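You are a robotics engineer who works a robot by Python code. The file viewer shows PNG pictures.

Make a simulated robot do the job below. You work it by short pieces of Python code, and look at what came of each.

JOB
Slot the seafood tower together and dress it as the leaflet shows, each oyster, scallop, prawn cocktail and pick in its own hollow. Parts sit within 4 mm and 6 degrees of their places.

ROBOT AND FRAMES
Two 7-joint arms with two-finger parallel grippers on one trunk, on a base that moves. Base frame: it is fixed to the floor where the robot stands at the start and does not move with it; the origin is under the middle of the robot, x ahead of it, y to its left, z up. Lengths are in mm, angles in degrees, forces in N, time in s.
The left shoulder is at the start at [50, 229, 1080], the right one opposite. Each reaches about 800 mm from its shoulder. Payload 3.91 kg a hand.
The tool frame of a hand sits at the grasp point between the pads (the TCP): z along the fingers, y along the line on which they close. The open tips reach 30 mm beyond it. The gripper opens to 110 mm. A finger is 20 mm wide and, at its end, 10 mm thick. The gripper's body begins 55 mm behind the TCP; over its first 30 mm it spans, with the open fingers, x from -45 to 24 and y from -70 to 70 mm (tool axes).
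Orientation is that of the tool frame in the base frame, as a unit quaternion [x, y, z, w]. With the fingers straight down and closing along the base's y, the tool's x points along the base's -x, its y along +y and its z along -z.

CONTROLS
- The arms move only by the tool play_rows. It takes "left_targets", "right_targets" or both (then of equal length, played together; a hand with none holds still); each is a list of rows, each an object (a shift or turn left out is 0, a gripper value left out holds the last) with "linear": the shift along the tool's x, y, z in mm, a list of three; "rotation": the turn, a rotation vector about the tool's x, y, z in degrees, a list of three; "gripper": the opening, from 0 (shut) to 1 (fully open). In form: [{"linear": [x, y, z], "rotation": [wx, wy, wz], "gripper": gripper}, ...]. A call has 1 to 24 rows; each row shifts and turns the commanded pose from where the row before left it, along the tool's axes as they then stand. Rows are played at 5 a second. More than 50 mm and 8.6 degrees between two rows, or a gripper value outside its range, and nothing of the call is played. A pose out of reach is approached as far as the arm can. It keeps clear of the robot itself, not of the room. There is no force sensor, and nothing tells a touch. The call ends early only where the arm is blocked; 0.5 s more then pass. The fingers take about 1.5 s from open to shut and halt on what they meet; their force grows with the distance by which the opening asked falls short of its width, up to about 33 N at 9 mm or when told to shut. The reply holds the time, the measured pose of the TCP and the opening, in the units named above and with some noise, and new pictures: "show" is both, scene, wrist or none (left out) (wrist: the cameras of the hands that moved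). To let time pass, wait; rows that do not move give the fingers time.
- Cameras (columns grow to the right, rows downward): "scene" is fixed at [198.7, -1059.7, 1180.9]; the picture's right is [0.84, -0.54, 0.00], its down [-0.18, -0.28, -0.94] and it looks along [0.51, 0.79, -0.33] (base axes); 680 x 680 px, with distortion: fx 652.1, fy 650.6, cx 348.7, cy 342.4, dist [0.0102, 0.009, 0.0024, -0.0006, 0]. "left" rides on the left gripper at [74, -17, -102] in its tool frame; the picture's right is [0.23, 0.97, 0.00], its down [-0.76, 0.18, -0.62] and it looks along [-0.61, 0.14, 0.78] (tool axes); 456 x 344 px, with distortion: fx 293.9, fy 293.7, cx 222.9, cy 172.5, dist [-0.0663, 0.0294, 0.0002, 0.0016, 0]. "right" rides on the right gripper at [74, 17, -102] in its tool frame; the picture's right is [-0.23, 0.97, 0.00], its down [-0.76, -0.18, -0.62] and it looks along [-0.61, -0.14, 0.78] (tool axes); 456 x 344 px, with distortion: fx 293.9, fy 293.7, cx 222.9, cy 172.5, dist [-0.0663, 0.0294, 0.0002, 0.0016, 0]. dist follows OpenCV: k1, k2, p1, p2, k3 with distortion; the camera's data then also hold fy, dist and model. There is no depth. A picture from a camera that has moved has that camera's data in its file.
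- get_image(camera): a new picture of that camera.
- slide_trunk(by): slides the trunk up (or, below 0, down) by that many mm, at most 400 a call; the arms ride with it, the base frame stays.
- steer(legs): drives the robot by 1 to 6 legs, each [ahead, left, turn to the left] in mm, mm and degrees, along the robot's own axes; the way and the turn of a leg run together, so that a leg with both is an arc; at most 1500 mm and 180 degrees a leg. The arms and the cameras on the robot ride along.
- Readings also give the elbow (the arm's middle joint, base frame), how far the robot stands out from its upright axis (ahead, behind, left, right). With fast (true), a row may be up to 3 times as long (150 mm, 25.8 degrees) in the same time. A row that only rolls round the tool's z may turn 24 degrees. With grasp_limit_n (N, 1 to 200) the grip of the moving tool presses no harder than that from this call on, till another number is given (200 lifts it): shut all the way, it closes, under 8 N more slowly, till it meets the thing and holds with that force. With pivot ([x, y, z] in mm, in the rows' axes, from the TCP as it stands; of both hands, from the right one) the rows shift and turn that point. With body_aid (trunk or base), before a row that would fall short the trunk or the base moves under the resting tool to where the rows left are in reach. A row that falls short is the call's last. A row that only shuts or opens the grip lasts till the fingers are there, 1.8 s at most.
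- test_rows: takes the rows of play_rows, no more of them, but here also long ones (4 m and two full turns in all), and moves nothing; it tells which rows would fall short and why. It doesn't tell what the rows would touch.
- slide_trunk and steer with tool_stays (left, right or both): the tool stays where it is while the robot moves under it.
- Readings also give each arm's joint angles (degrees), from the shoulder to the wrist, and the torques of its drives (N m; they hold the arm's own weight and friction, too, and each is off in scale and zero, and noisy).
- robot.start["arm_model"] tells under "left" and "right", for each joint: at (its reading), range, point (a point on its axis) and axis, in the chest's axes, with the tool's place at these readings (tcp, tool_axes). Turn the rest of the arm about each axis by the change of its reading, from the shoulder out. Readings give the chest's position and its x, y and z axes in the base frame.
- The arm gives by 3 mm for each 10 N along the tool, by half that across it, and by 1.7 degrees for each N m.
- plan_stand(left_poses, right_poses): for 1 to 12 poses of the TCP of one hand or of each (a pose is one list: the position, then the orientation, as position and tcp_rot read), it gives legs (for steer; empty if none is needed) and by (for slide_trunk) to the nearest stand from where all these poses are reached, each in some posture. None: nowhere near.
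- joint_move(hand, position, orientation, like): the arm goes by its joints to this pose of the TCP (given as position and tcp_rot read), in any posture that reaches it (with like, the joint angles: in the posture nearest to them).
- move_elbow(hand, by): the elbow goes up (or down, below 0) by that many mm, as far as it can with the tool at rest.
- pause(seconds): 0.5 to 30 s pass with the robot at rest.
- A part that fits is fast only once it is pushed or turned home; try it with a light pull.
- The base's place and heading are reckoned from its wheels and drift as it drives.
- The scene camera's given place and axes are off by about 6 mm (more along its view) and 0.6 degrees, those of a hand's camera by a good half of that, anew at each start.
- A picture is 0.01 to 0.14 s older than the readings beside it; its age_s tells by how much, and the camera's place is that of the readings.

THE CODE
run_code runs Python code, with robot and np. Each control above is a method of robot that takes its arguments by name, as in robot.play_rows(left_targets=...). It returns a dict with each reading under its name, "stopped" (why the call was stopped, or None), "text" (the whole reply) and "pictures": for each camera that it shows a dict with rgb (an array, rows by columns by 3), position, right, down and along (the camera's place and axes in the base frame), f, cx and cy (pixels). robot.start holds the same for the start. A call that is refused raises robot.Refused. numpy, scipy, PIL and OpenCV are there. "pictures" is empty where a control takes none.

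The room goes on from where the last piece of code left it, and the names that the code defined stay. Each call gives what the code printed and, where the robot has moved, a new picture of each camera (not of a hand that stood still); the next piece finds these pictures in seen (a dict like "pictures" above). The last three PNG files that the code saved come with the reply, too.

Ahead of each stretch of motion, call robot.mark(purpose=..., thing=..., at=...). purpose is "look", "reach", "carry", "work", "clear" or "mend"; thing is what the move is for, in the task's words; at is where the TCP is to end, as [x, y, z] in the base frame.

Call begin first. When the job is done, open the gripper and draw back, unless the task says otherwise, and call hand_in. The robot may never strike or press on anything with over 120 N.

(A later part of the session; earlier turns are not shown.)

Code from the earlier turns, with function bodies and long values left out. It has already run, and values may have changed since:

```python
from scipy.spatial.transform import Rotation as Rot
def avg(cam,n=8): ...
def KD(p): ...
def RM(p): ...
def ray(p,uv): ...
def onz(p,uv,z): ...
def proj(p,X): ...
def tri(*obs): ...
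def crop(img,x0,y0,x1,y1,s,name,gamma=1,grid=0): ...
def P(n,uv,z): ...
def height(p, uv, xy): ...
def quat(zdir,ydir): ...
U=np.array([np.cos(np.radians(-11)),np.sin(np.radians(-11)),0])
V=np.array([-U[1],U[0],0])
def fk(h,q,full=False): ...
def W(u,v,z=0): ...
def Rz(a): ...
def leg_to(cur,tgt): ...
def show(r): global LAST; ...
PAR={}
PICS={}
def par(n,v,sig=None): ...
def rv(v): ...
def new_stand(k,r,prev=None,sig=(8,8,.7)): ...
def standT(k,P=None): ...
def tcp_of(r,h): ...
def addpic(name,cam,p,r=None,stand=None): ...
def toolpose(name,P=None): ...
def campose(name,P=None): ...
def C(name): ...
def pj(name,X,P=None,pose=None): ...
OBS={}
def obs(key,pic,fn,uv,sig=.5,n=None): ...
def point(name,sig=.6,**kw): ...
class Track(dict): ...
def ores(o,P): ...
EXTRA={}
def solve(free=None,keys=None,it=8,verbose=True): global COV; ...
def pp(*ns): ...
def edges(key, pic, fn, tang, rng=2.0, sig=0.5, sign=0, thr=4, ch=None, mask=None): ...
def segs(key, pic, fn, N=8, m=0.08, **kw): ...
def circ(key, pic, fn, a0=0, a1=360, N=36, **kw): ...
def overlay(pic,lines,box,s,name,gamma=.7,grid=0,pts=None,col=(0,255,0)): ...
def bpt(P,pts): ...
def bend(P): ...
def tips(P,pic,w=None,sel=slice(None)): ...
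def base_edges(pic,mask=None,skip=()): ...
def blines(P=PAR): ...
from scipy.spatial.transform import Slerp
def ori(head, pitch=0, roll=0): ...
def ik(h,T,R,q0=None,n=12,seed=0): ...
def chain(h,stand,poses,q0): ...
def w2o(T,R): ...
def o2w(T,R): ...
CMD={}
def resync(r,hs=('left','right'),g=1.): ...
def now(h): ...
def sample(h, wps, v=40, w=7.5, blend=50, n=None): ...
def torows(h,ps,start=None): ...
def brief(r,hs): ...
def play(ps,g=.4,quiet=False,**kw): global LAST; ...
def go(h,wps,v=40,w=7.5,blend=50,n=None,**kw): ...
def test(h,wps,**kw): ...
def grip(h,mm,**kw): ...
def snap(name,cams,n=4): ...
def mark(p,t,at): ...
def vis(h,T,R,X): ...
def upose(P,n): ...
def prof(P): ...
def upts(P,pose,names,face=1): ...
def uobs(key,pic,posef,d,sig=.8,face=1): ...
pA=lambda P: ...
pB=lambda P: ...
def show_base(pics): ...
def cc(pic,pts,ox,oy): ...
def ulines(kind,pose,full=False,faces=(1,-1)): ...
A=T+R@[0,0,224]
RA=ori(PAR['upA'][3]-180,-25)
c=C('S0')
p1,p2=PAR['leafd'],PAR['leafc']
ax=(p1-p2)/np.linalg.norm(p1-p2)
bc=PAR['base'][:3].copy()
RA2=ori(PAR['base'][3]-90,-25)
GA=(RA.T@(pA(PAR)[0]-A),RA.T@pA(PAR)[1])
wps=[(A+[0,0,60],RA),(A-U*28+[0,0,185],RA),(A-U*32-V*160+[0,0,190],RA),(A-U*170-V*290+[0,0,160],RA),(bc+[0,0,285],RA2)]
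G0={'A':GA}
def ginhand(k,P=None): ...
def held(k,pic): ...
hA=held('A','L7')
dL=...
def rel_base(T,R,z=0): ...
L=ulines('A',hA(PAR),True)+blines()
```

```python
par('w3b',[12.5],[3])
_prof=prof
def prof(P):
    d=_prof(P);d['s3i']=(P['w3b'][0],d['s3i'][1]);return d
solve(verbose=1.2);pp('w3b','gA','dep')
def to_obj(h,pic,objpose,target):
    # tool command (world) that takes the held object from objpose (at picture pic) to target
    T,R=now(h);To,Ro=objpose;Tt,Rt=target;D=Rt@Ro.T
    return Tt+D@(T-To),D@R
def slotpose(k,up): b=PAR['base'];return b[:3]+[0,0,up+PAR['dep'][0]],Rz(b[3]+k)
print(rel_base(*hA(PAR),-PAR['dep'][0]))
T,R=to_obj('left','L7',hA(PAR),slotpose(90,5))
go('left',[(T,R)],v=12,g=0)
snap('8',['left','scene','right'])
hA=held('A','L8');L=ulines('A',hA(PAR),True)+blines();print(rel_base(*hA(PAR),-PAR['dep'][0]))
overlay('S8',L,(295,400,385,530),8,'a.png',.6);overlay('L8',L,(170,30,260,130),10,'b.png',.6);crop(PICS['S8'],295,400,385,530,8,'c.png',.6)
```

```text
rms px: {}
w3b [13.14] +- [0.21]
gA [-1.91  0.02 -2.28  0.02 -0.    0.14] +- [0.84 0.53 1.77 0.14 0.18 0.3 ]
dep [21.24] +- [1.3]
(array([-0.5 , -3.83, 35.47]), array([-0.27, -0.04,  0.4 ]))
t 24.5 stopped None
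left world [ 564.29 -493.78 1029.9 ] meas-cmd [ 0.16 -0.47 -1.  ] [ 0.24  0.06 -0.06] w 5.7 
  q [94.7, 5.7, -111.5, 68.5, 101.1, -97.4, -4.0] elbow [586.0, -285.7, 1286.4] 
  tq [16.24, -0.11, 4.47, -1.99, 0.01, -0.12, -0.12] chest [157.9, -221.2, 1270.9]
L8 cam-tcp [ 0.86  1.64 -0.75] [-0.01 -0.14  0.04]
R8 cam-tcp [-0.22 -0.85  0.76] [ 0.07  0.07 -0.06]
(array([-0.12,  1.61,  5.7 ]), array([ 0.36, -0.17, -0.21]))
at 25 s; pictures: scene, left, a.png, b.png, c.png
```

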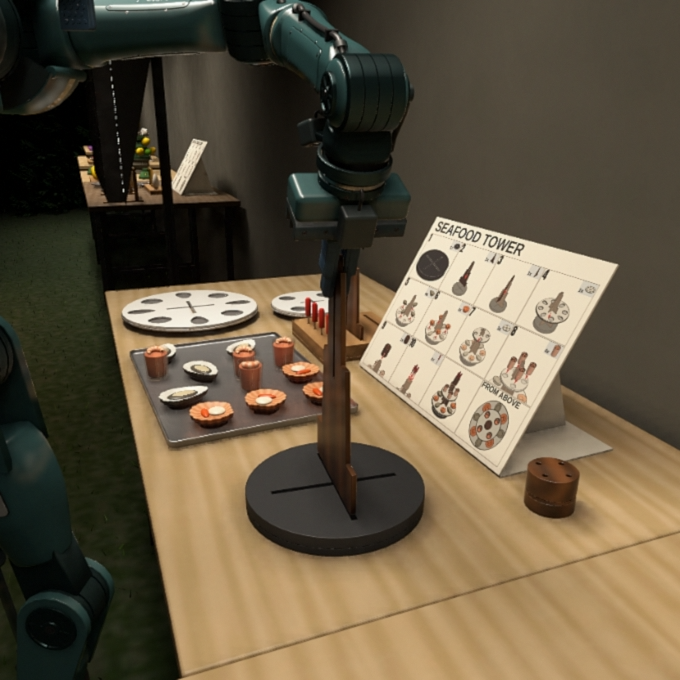

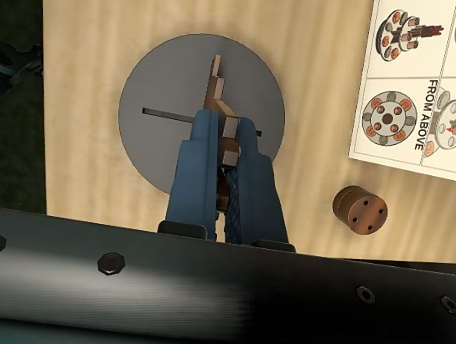

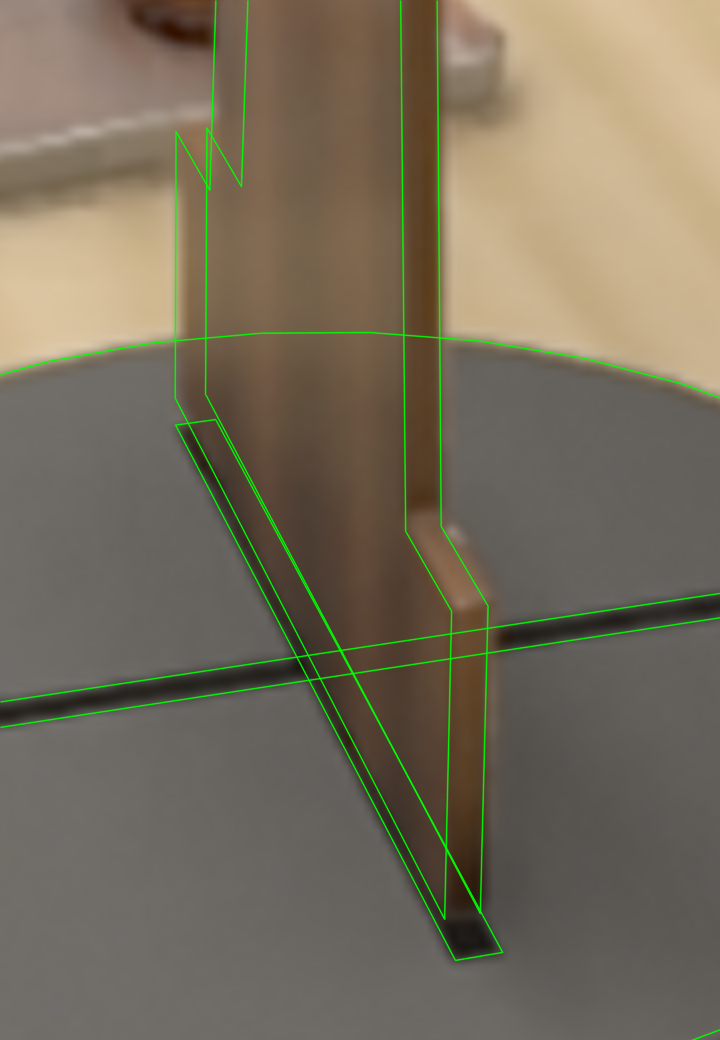

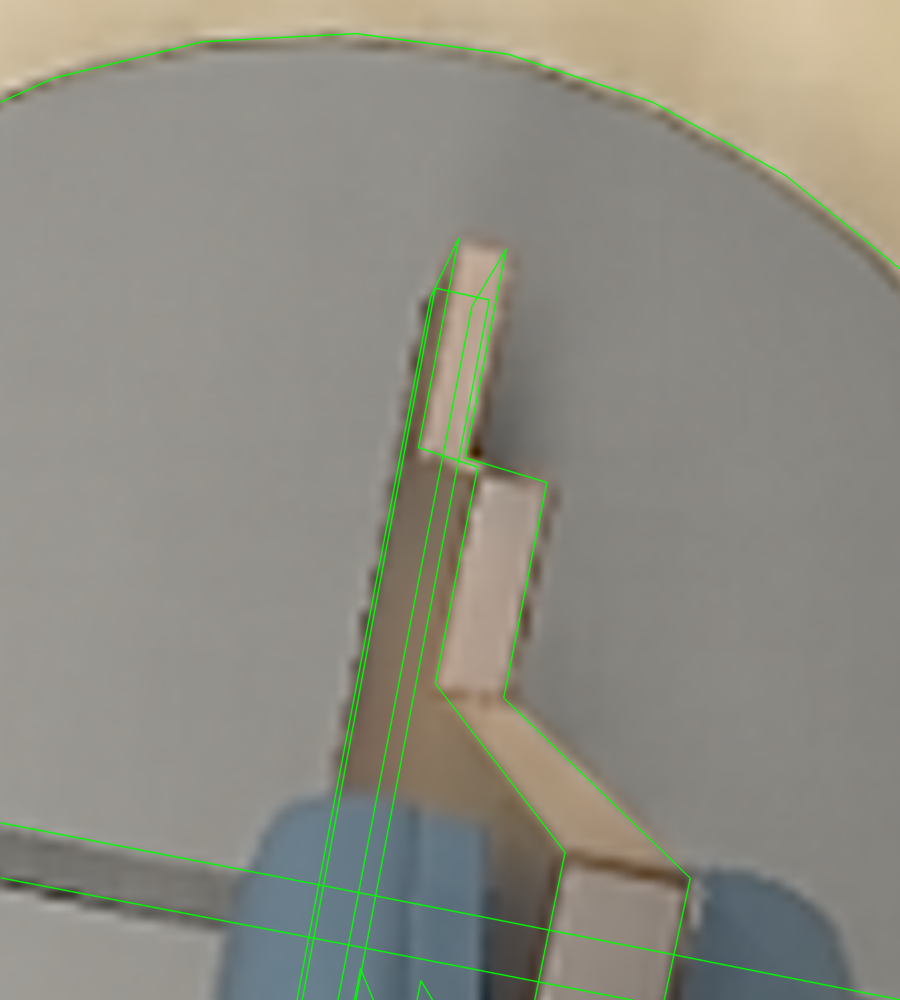

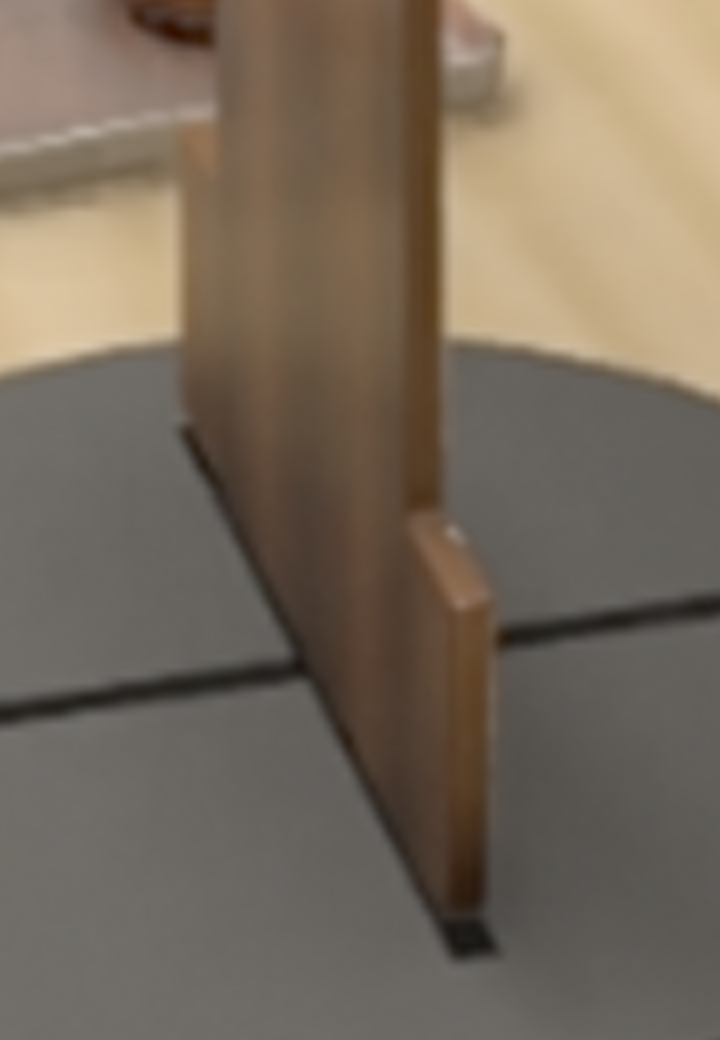

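```python
def uedge(key,pic,posef,lst,**kw):
    for a,b,f in lst:
        fa,fb=(f,f) if f else (1,-1)
        segs('%s%s%s%d'%(key,a,b,f),pic,lambda P,a=a,b=b,fa=fa,fb=fb:(upts(P,posef(P),[a],fa)[0],upts(P,posef(P),[b],fb)[0]),**kw)
SIL=[('+b','+s1o',1),('+s1i','+s2o',1),('-b','-s1o',-1),('-s1i','-s2o',-1),('-b','-s1o',1),('-s1i','-s2o',1),('-s2i','-s3o',1),('+s2i','+s3o',1)]
for it in range(2):
    uedge('A8','S8',hA,SIL,rng=1.5,N=8,thr=2,sig=.6);uedge('A7','S7',held('A','L7'),SIL,rng=1.5,N=8,thr=2,sig=.6)
    base_edges('L8',mask=lambda x,y:x<190 or (y<45) or (x>258 and y<150),skip=(0,1,3));OBS['bcL8']['sig']=1
    base_edges('L7',mask=lambda x,y:x<188 or (y<45) or (x>258 and y<150),skip=(0,1,3));OBS['bcL7']['sig']=1
    solve(verbose=1.2)
print(rel_base(*hA(PAR),-PAR['dep'][0]));pp('p_L8','prof','dep','basedim')
L=ulines('A',hA(PAR),True)+blines()
overlay('S8',L,(295,400,385,530),8,'a.png',.6);overlay('R8',L,(330,0,456,110),8,'b.png',.6)
```

```text
rms px: {'A8+s2i+s3o1': 0.95}
rms px: {'A8+s2i+s3o1': 0.83}
(array([0.89, 0.83, 5.9 ]), array([ 0.28, -0.19, -0.22]))
p_L8 [ 0.3   0.38 -0.13  0.02 -0.09 -0.01] +- [0.43 0.47 0.53 0.09 0.08 0.08]
prof [ 74.21  52.4   43.3   27.91  21.48  10.74  25.64 130.67 230.77 246.37   2.56   5.2  105.74] +- [0.34 0.52 0.25 0.33 0.16 0.14 1.04 1.04 1.11 1.14 0.05 0.16 1.84]
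dep [21.11] +- [1.3]
basedim [104.46  75.92   3.39] +- [0.41 0.3  0.07]
at 25 s; pictures: a.png, b.png
```

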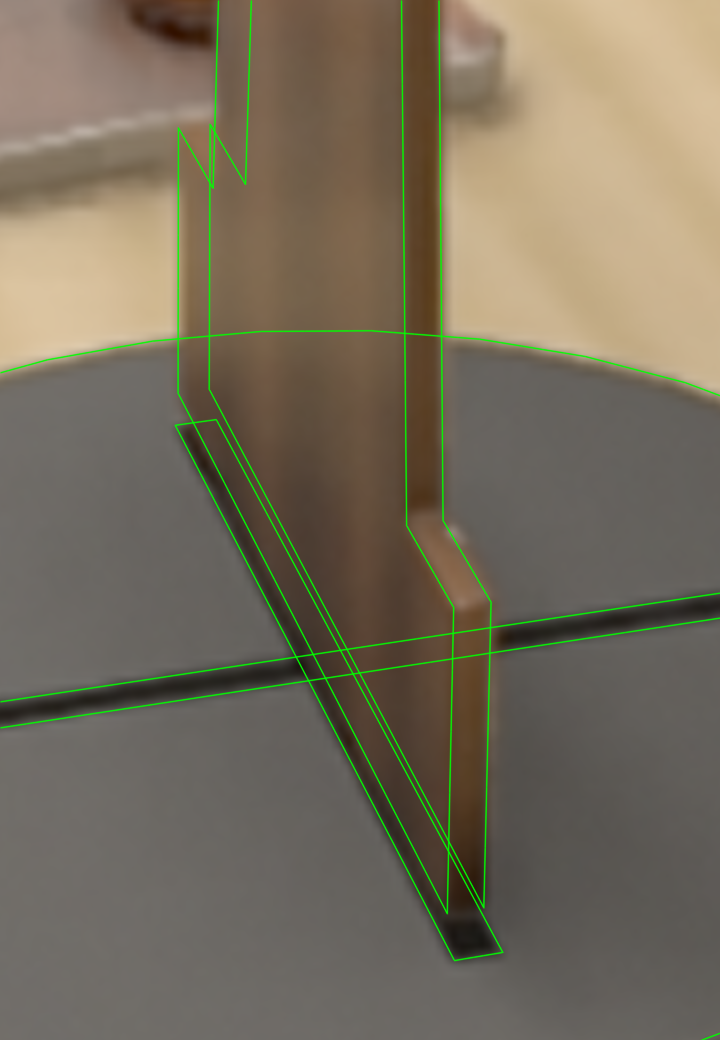

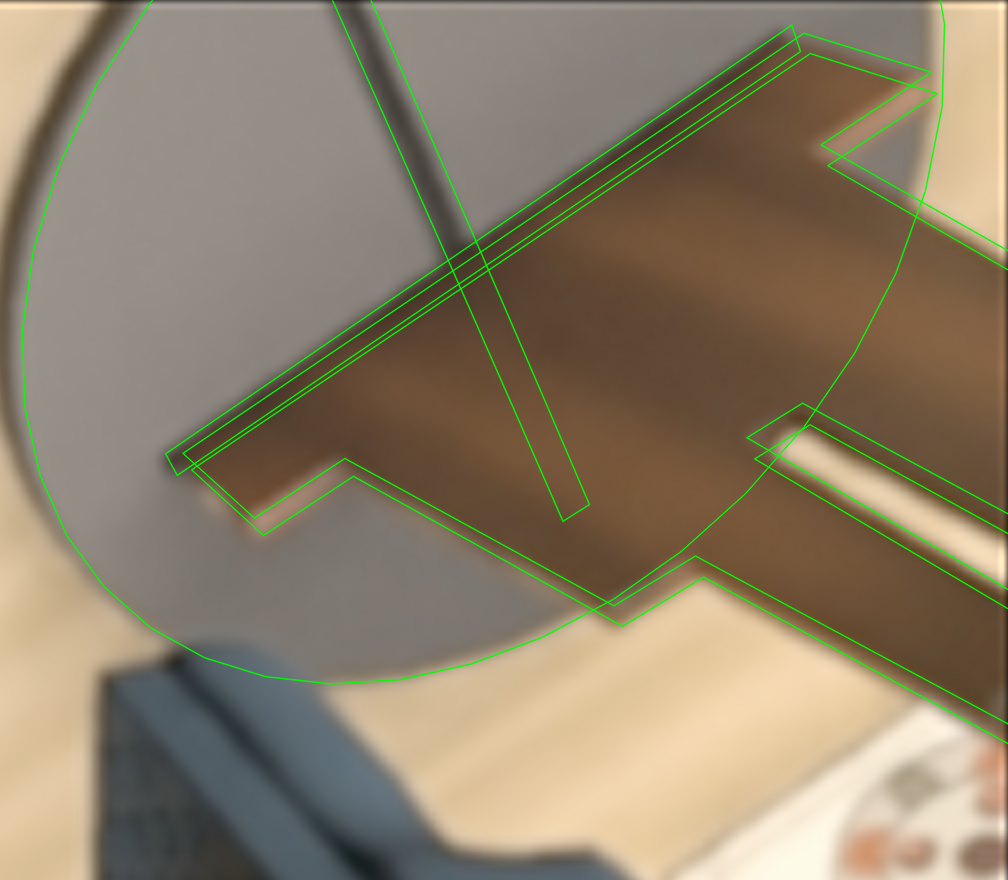

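```python
mark('work','first upright',bc+[0,0,228])
T,R=now('left');Rb=Rz(PAR['base'][3]+90);T1=T+Rb@[-.5,-.75,0]
go('left',[(T1-[0,0,2],R),(T1-[0,0,12],R)],v=3,blend=0,g=0)
snap('9',['left','scene'])
hA=held('A','L9');L=ulines('A',hA(PAR),True)+blines();print(rel_base(*hA(PAR),-PAR['dep'][0]))
overlay('S9',L,(295,400,385,530),8,'a.png',.6);crop(PICS['S9'],295,400,385,530,8,'c.png',.6)
```

```text
t 26.0 stopped None
left world [ 567.08 -494.03 1017.2 ] meas-cmd [ 1.98 -0.08 -1.7 ] [ 0.24  0.06 -0.06] w 5.7 
  q [93.3, 5.5, -111.9, 67.8, 100.1, -96.4, -4.2] elbow [583.5, -286.4, 1281.3] 
  tq [15.89, -0.5, 4.26, -1.85, -0.01, -0.14, -0.15] chest [157.9, -221.1, 1270.9]
L9 cam-tcp [ 0.73  0.66 -0.92] [ 0.07 -0.   -0.14]
(array([ 0.81, -0.53, -6.62]), array([ 0.36, -0.21, -0.11]))
at 26 s; pictures: scene, left, a.png, c.png
```

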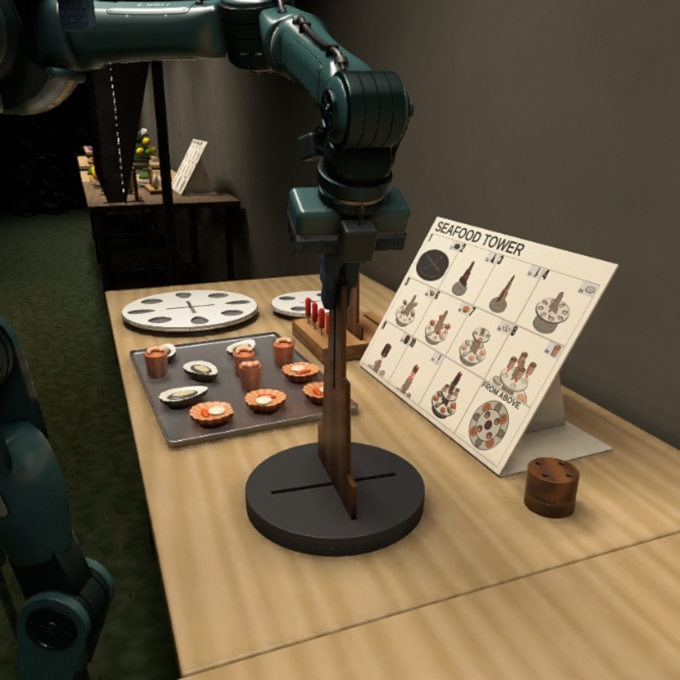

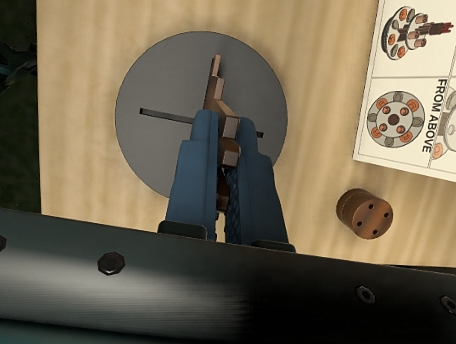

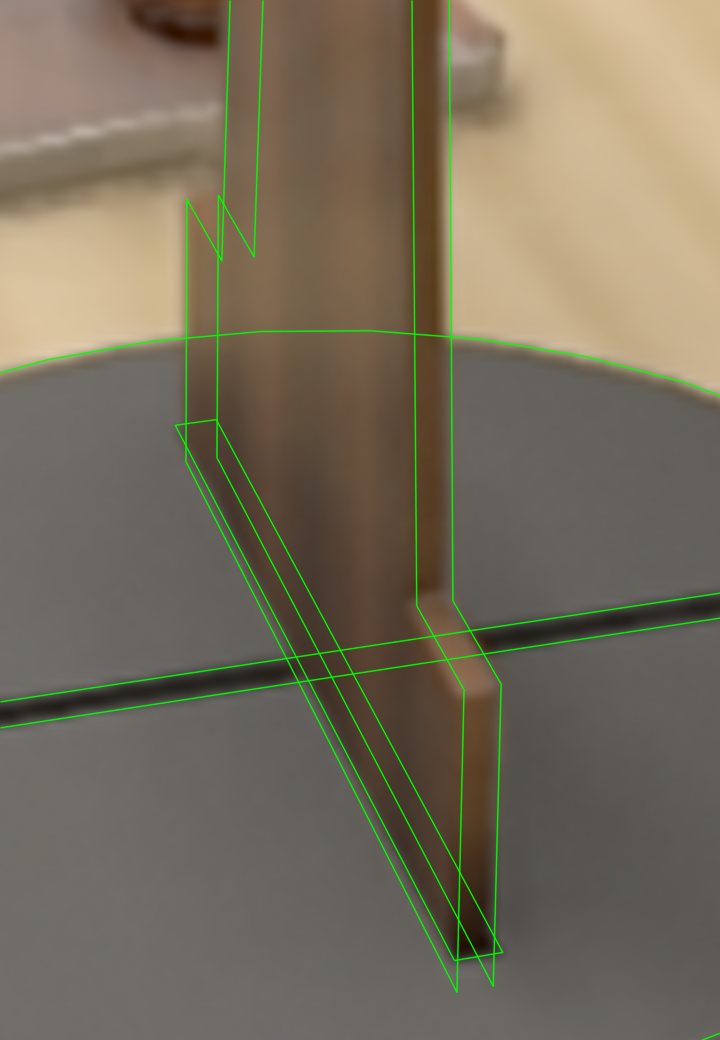

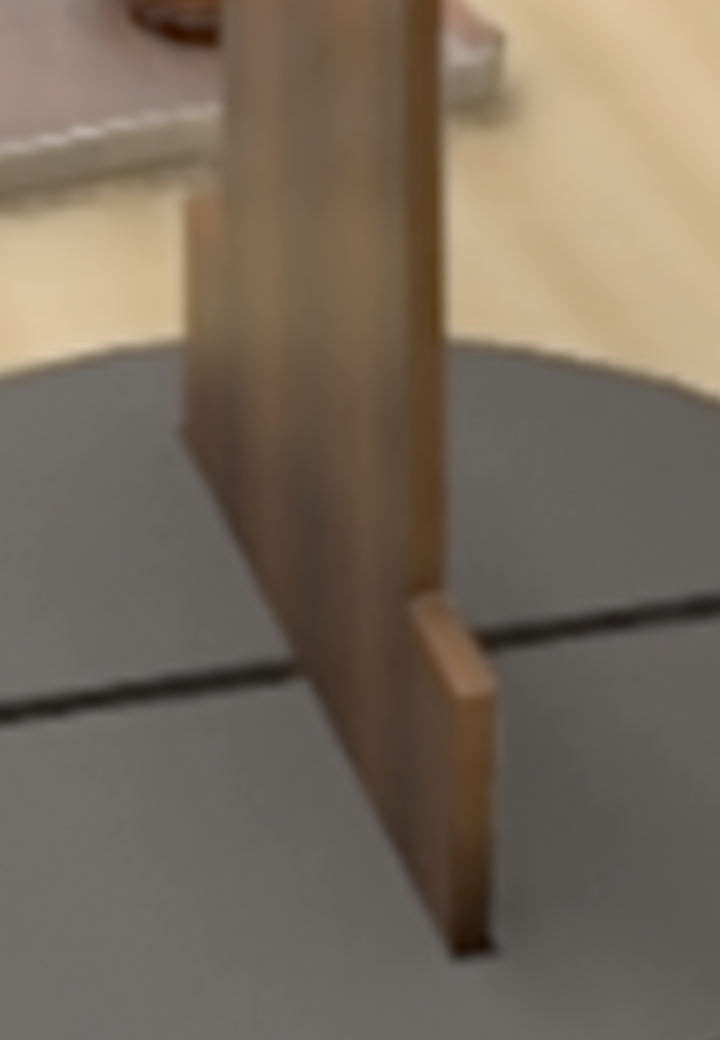

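```python
T,R=now('left')
go('left',[(T-[0,0,12]-U*.7,R)],v=4,g=0)
snap('10',['left','scene'])
hA=held('A','L10');L=ulines('A',hA(PAR),True)+blines();print(rel_base(*hA(PAR),-PAR['dep'][0]))
overlay('S10',L,(295,400,385,530),8,'a.png',.6)
```

```text
t 27.1 stopped None
left world [ 565.78 -494.94 1013.  ] meas-cmd [ 1.37 -1.12  6.1 ] [0.07 0.07 0.02] w 5.7 
  q [92.6, 5.2, -111.9, 67.1, 99.6, -96.2, -4.4] elbow [589.3, -286.9, 1277.5] 
  tq [9.87, -1.72, 3.02, -1.52, -0.14, 1.71, -0.08] chest [157.2, -221.1, 1271.1]
L10 cam-tcp [1.96 1.11 0.55] [0.04 0.15 0.  ]
(array([  0.03,   0.12, -11.22]), array([ 0.33, -0.12, -0.1 ]))
at 27 s; pictures: scene, left, a.png
```

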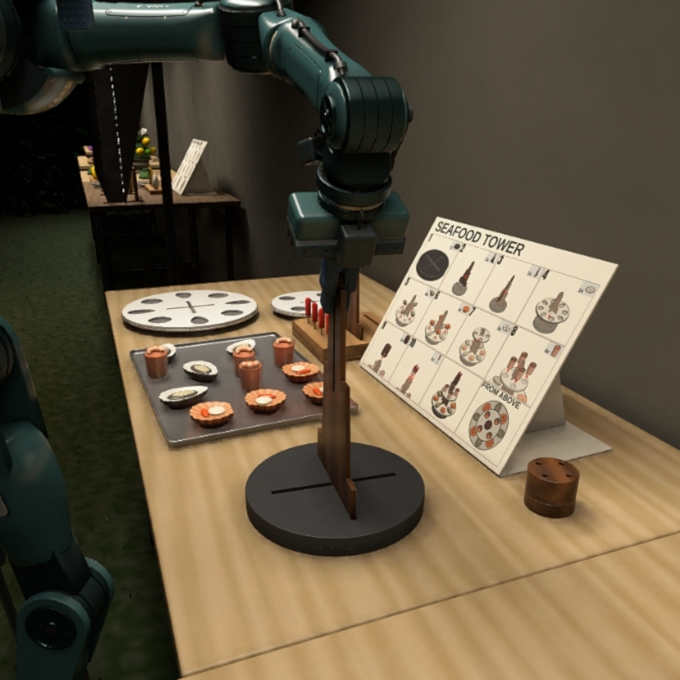

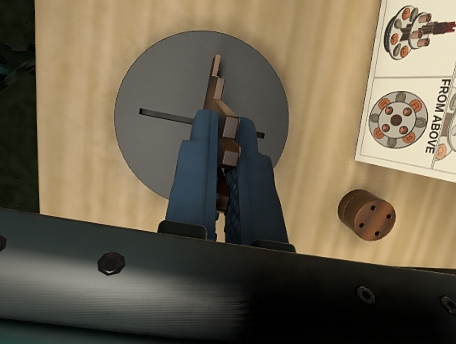

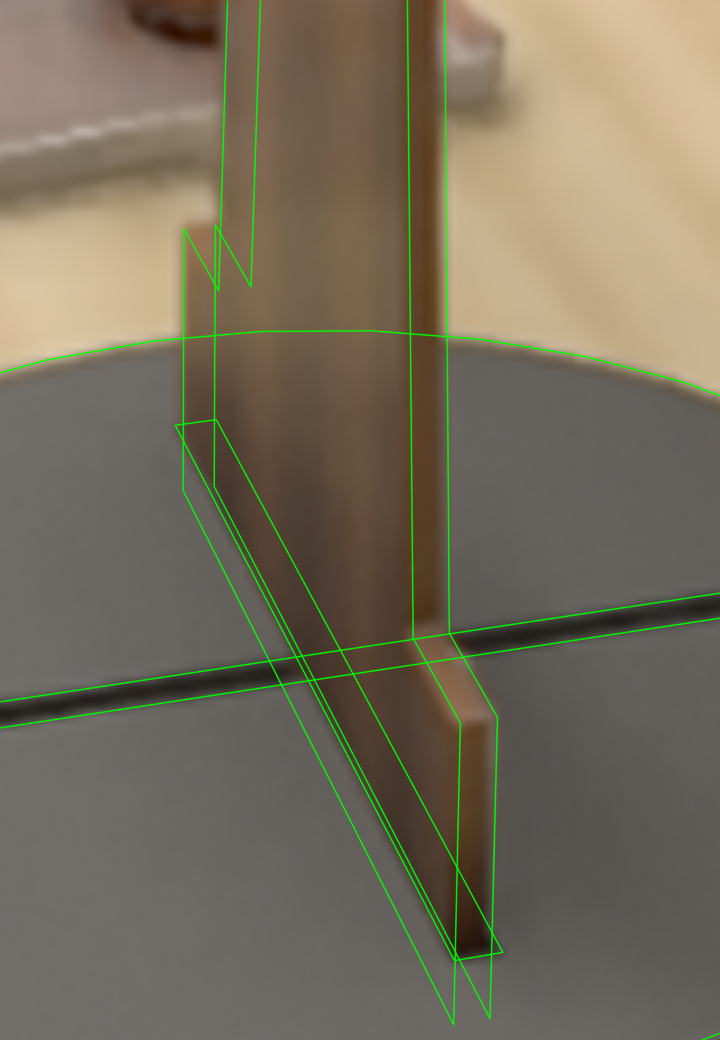

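```python
T,R=now('left')
mark('clear','first upright',T+[0,0,90])
play({'left':[(CMD['left'][0]+[0,0,6.5],CMD['left'][1],0),(CMD['left'][0]+[0,0,6.5],CMD['left'][1],.15),(CMD['left'][0]+[0,0,6.5],CMD['left'][1],.3),(CMD['left'][0]+[0,0,6.5],CMD['left'][1],.4)]},g=0)
T,R=now('left')
TB,RB=pB(PAR);RgB=RB@ori(-180,-10);gB=TB+RB@[-20,0,246.4-62+25*np.cos(np.radians(10))];print(gB)
wps=[(T-R[:,2]*30+[0,0,45],R),(gB-U*60-V*60+[0,0,90],RgB),(gB-RgB[:,2]*80,RgB)]
test('left',wps)
mark('reach','second upright',gB)
go('left',wps,v=[25,40,25])
snap('11',['left','scene','right'])
L=ulines('B',pB(PAR));overlay('L11',L,(130,0,300,200),6,'a.png',.6,grid=10)
par('stA',np.r_[PAR['base'][:2],PAR['base'][2]-11.5+PAR['dep'][0],PAR['base'][3]+90,0,0],[1.5,1.5,3,.5,5,.2]);sA=lambda P:upose(P,'stA')
overlay('S11',ulines('A',sA(PAR),True)+blines(),(280,260,400,530),5,'b.png',.6,grid=10)
```

```text
t 28.6 stopped None
left world [ 564.38 -493.94 1011.1 ] meas-cmd [-0.03 -0.12 -2.3 ] [-0.09 -0.32  0.02] w 43.6 
  q [92.7, 5.4, -111.9, 67.9, 99.3, -96.0, -3.6] elbow [589.3, -286.9, 1277.5] 
  tq [15.78, -0.75, 4.63, -1.89, 0.06, -0.09, -0.16] chest [157.1, -222.1, 1271.9]
[883.54 -48.94 994.72]
17 rows: every row is in reach
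t 33.0 stopped None
left world [ 884.05  -63.43 1073.3 ] meas-cmd [ 1.22 -0.42 -0.17] [ 0.01 -0.06 -0.06] w 43.6 
  q [104.0, 72.3, -114.0, 65.4, 89.6, -87.5, -66.5] elbow [625.3, 53.5, 1298.0] 
  tq [9.91, -3.03, 4.82, -1.08, -0.12, 0.33, -0.02] chest [158.7, -221.4, 1278.3]
L11 cam-tcp [0.02 2.09 0.7 ] [0.14 0.12 0.07]
R11 cam-tcp [ 0.08  0.37 -0.44] [ 0.19  0.06 -0.12]
at 33 s; pictures: scene, left, a.png, b.png
```

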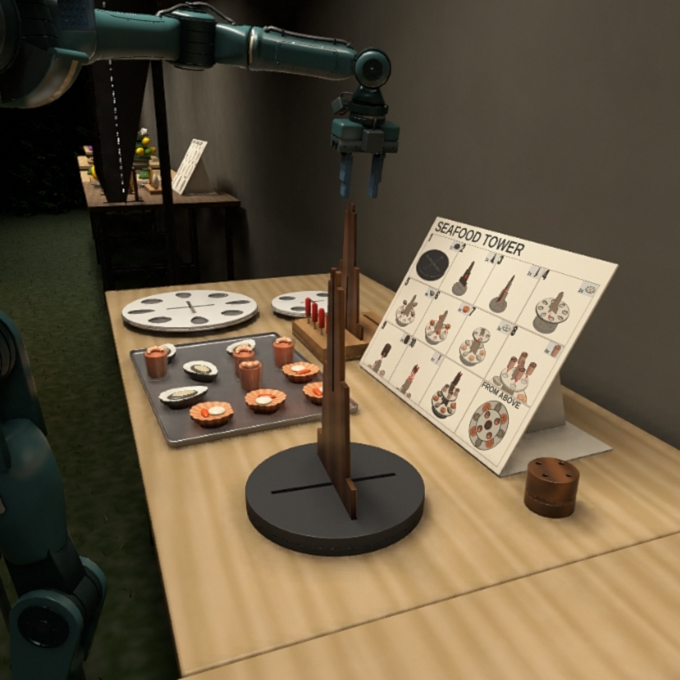

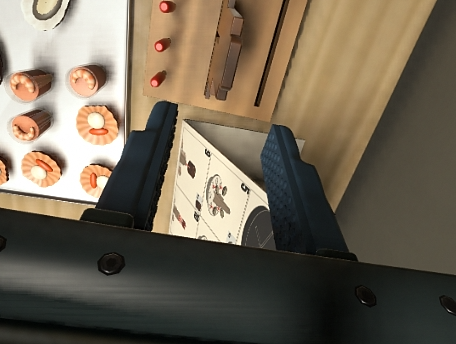

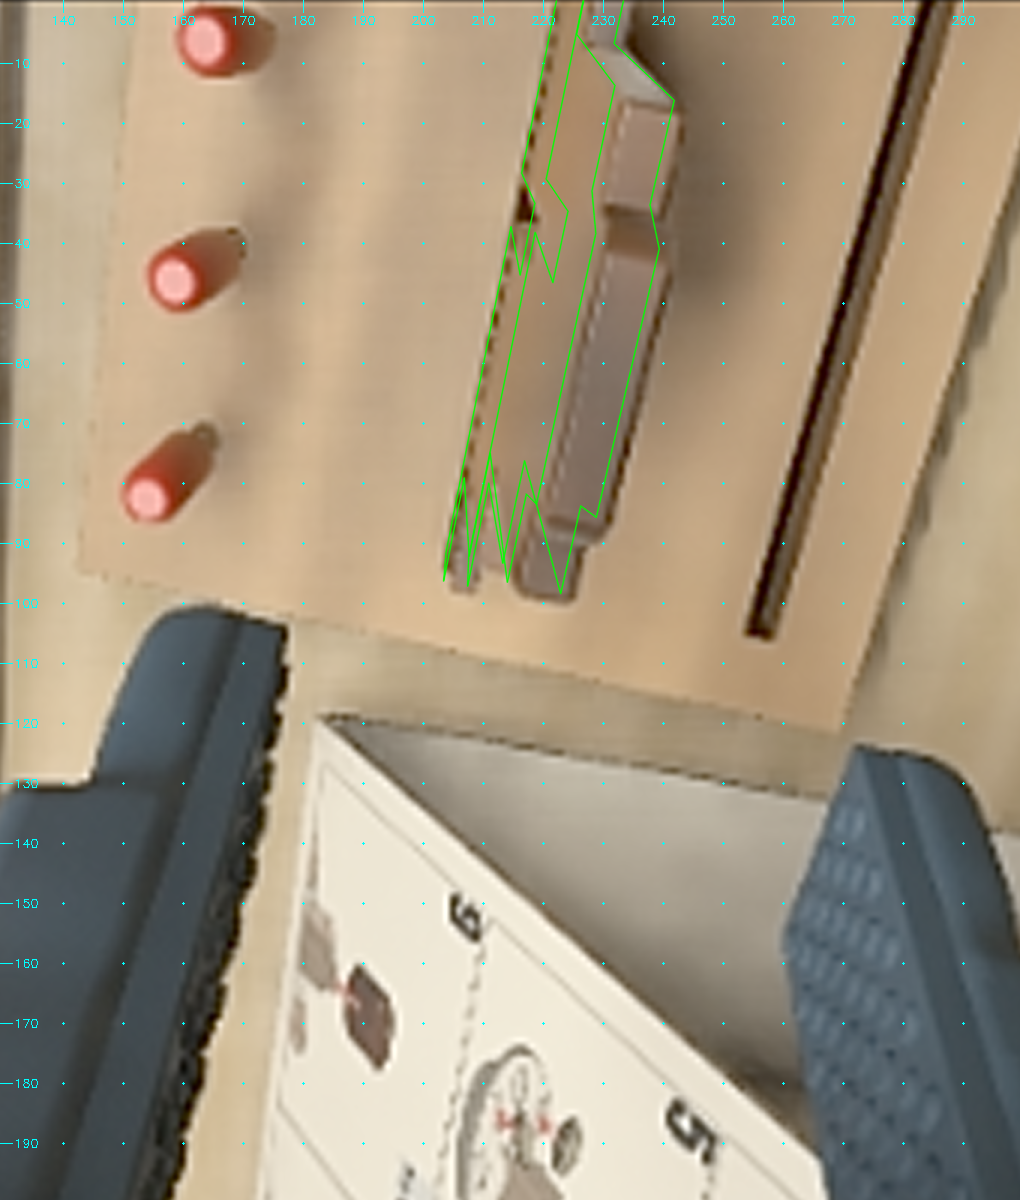

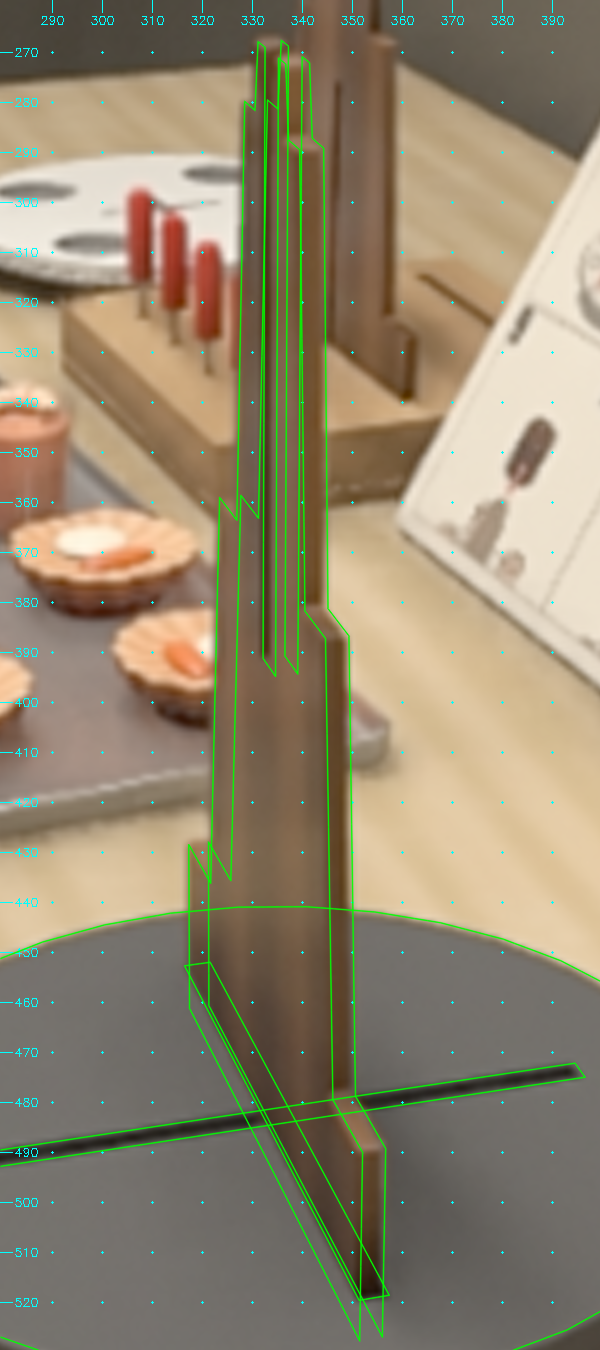

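```python
point('pk1',L11=(163.5,6.2));point('pk2',L11=(158.3,46));point('pk3',L11=(154,82.3));point('rk1',L11=(142.5,94.3),sig=1);point('rk4',L11=(269.7,121.5));point('leafd',L11=(182,119),sig=1)
uobs('B11f','L11',pB,{'+s3o':(232.5,15.5),'+s3i':(229.7,33),'+to':(230.3,41),'-to':(219.7,85.5),'-s3o':(215.3,98.7),'-s1o':(204,97.7)},.8,1)
uobs('B11r','L11',pB,{'+s3o':(243.3,17.5),'+s3i':(239.7,35.5),'+to':(241.3,43.3),'-to':(230.7,87.5),'-s3o':(224.7,99.7),'-s1o':(208.7,98.5)},.8,-1)
uedge('A11','S11',sA,[('+f','+s1o',1),('+s1i','+s2o',1),('-f','-s1o',-1),('-s1i','-s2o',-1),('-f','-s1o',1),('-s1i','-s2o',1),('-s2i','-s3o',1),('+s2i','+s3o',1),('-s2i','-s3o',-1)],rng=1.5,N=8,thr=2,sig=.6)
uobs('A11p','S11',sA,{'-s1o':(352,489.5),'+s1o':(317.5,428),'-s3o':(339.7,289.3),'+to':(330.5,267.3),'-s2o':(344.5,387)},.8)
solve(verbose=1.3);pp('upB','stA','base','p_L11')
TB,RB=pB(PAR);RgB=RB@ori(-180,-10);gB=TB+RB@[-20.5,0,246.4-62+25*np.cos(np.radians(10))]
T,R=now('left');Tf,Rf=toolpose('L11');print('cmd-fit',T-Tf)
go('left',[(gB+(T-Tf)*.5,RgB,.22)],v=25)
r=grip('left',0)
snap('12',['left'])
G0['B']=(RgB.T@(TB-gB),RgB.T@RB);par('gB',np.zeros(6),[3,1,3,1,1,1])
overlay('L12',ulines('B',held('B','L12')(PAR)),(160,0,300,220),5,'a.png',.6,grid=10)
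```

```text
rms px: {'A8+s2i+s3o1': 0.83, 'A11-f-s1o1': 0.89, 'A11-s2i-s3o-1': 0.85}
upB [882.52 -28.44 785.88  79.07   1.43   0.01] +- [1.41 1.76 1.55 0.26 0.13 0.12]
stA [ 564.63 -494.73  786.96   73.79    0.12   -0.02] +- [1.19 1.33 1.61 0.18 0.14 0.18]
base [ 565.41 -495.18  776.98  -16.09] +- [1.25 1.41 1.53 0.19]
p_L11 [-0.45  0.5  -0.1   0.05  0.05 -0.  ] +- [0.39 0.4  0.54 0.08 0.08 0.09]
cmd-fit [-1.31 -0.12  0.57]
t 34.7 stopped None
left world [883.38 -50.73 992.8 ] meas-cmd [ 0.26 -1.14 -2.32] [ 0.14  0.03 -0.18] w 23.6 
  q [92.8, 71.8, -113.3, 63.2, 91.2, -77.4, -66.9] elbow [630.3, 48.3, 1269.1] 
  tq [10.08, -0.19, 4.46, -1.44, -0.07, 0.3, -0.22] chest [157.1, -221.8, 1271.8]
t 35.5 stopped None
left world [883.58 -50.63 992.9 ] meas-cmd [ 0.35 -0.58 -1.29] [ 0.17  0.09 -0.1 ] w 5.8 
  q [92.8, 71.9, -113.3, 63.4, 91.1, -77.3, -66.8] elbow [630.3, 48.3, 1269.1] 
  tq [10.16, -0.21, 3.94, -1.66, -0.01, 0.08, -0.16] chest [157.1, -221.8, 1271.8]
L12 cam-tcp [-0.68 -1.48 -2.  ] [-0.03  0.11 -0.1 ]
at 36 s; pictures: scene, left, a.png
```

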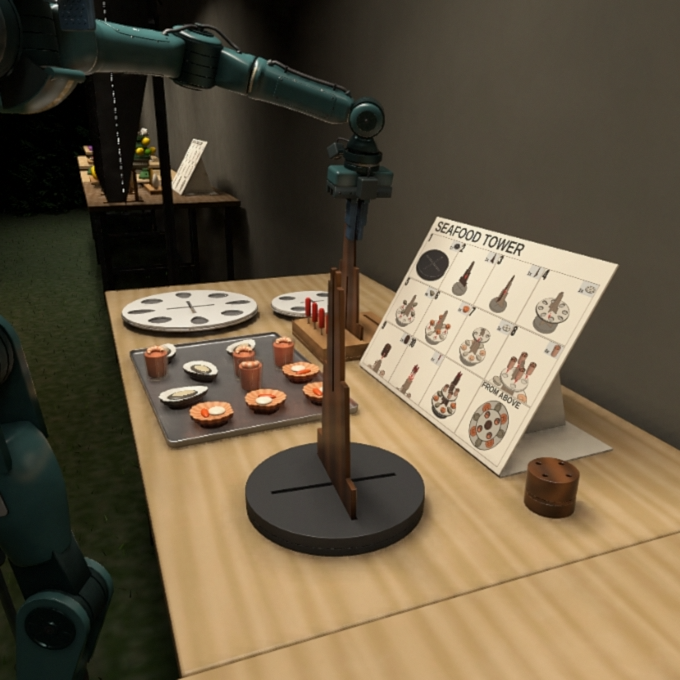

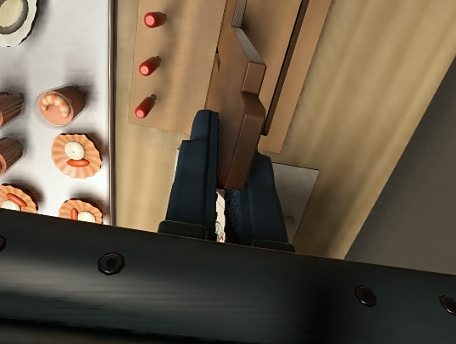

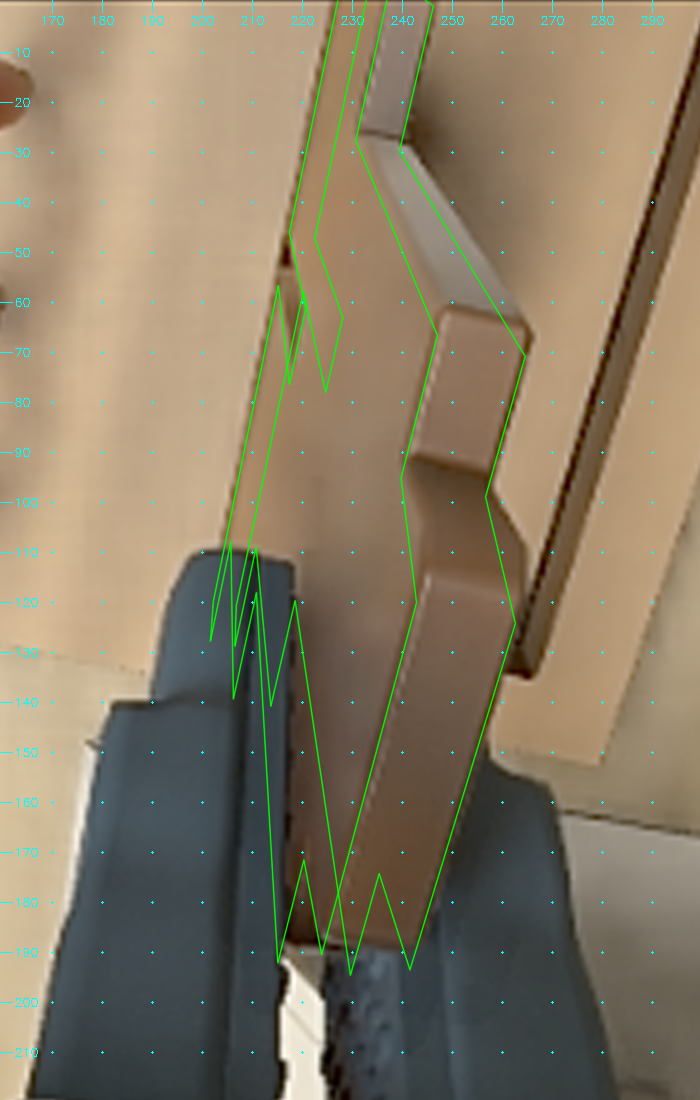

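```python
hB=held('B','L12')
uobs('B12f','L12',hB,{'+s2i':(231.3,25.5),'+s3o':(247.7,61),'+s3i':(241,90.5),'+to':(243.7,114),'-to':(223,186.5)},1,1)
uobs('B12r','L12',hB,{'+s2i':(240.3,27.3),'+s3o':(266,64.3),'+s3i':(258.3,94),'+to':(264.7,118),'-to':(243,189)},1,-1)
EXTRA['B12same']=lambda P:np.r_[(held('B','L12')(P)[0]-pB(P)[0])/.7,Rot.from_matrix(held('B','L12')(P)[1].T@pB(P)[1]).as_rotvec(degrees=True)/.25]
point('pk1',L12=(149,20));
OBS.pop('pk1@L12')
solve(verbose=1.3);pp('gB','p_L12')
H4=lambda:PAR['prof'][9];DEP=lambda:PAR['dep'][0]
def Bpose(up):
    T,R=sA(PAR);return T+[0,0,up],Rz(PAR['stA'][3]-90)
def tool_for(k,pose):
    t,r=ginhand(k);R=pose[1]@r.T;return pose[0]-R@t,R
Tt,Rt=tool_for('B',Bpose(H4()+DEP()+20));print(Tt)
T,R=now('left')
Rm=Slerp([0,1],Rot.from_matrix([R,Rt]))
wps=[(T+RB[:,2]*45,R),(T+[0,0,125]-U*25,R),(T+[0,0,220]-U*150-V*120,Rm(.3).as_matrix()),(Tt+V*130+U*10+[0,0,10],Rm(.85).as_matrix()),(Tt,Rt)]
test('left',wps);test('left',wps+[(Tt-[0,0,290],Rt)])
```

```text
rms px: {'A8+s2i+s3o1': 0.83, 'A11-f-s1o1': 0.89, 'A11-s2i-s3o-1': 0.84}
gB [ 0.68 -0.41  0.67 -0.14  0.26  0.07] +- [0.79 0.59 1.38 0.16 0.19 0.28]
p_L12 [ 0.18 -0.04  0.05 -0.   -0.01  0.  ] +- [0.52 0.53 0.53 0.1  0.09 0.1 ]
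[ 543.36 -488.66 1282.61]
20 rows: every row is in reach
28 rows: every row is in reach
at 36 s; pictures: scene
```

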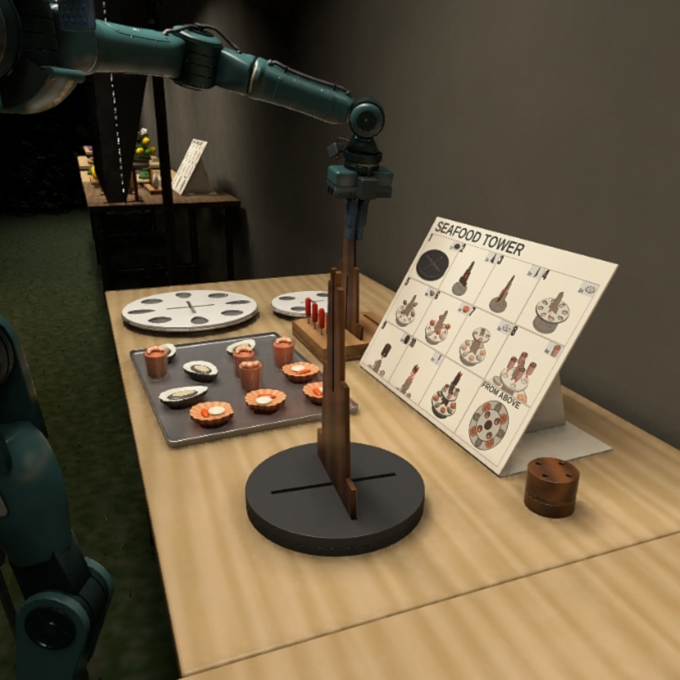

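```python
mark('carry','second upright',Tt)
go('left',wps,v=[20,35,40,40,30],blend=40,g=0)
snap('13',['left','scene','right'])
hB=held('B','L13');L=ulines('B',hB(PAR),True)+ulines('A',sA(PAR),True)
overlay('S13',L,(250,20,420,320),4,'a.png',.6,grid=10);overlay('L13',L+blines(),(130,0,300,140),7,'b.png',.6,grid=10);crop(PICS['L13'],170,0,290,130,8,'c.png',.6,grid=10)
```

```text
t 40.3 stopped None
left world [ 542.93 -490.14 1285.3 ] meas-cmd [-0.44 -1.49  2.69] [-0.2  -0.12  0.18] w 5.8 
  q [120.5, 19.9, -93.9, 87.1, 107.8, -98.5, -87.2] elbow [596.6, -195.1, 1422.0] 
  tq [13.07, 1.21, 5.51, -2.77, -0.19, 0.47, -0.14] chest [159.0, -222.0, 1271.0]
L13 cam-tcp [ 1.94 -1.46 -0.24] [-0.06  0.02  0.08]
R13 cam-tcp [ 0.08  0.37 -0.44] [ 0.2   0.05 -0.13]
at 40 s; pictures: scene, left, a.png, b.png, c.png
```

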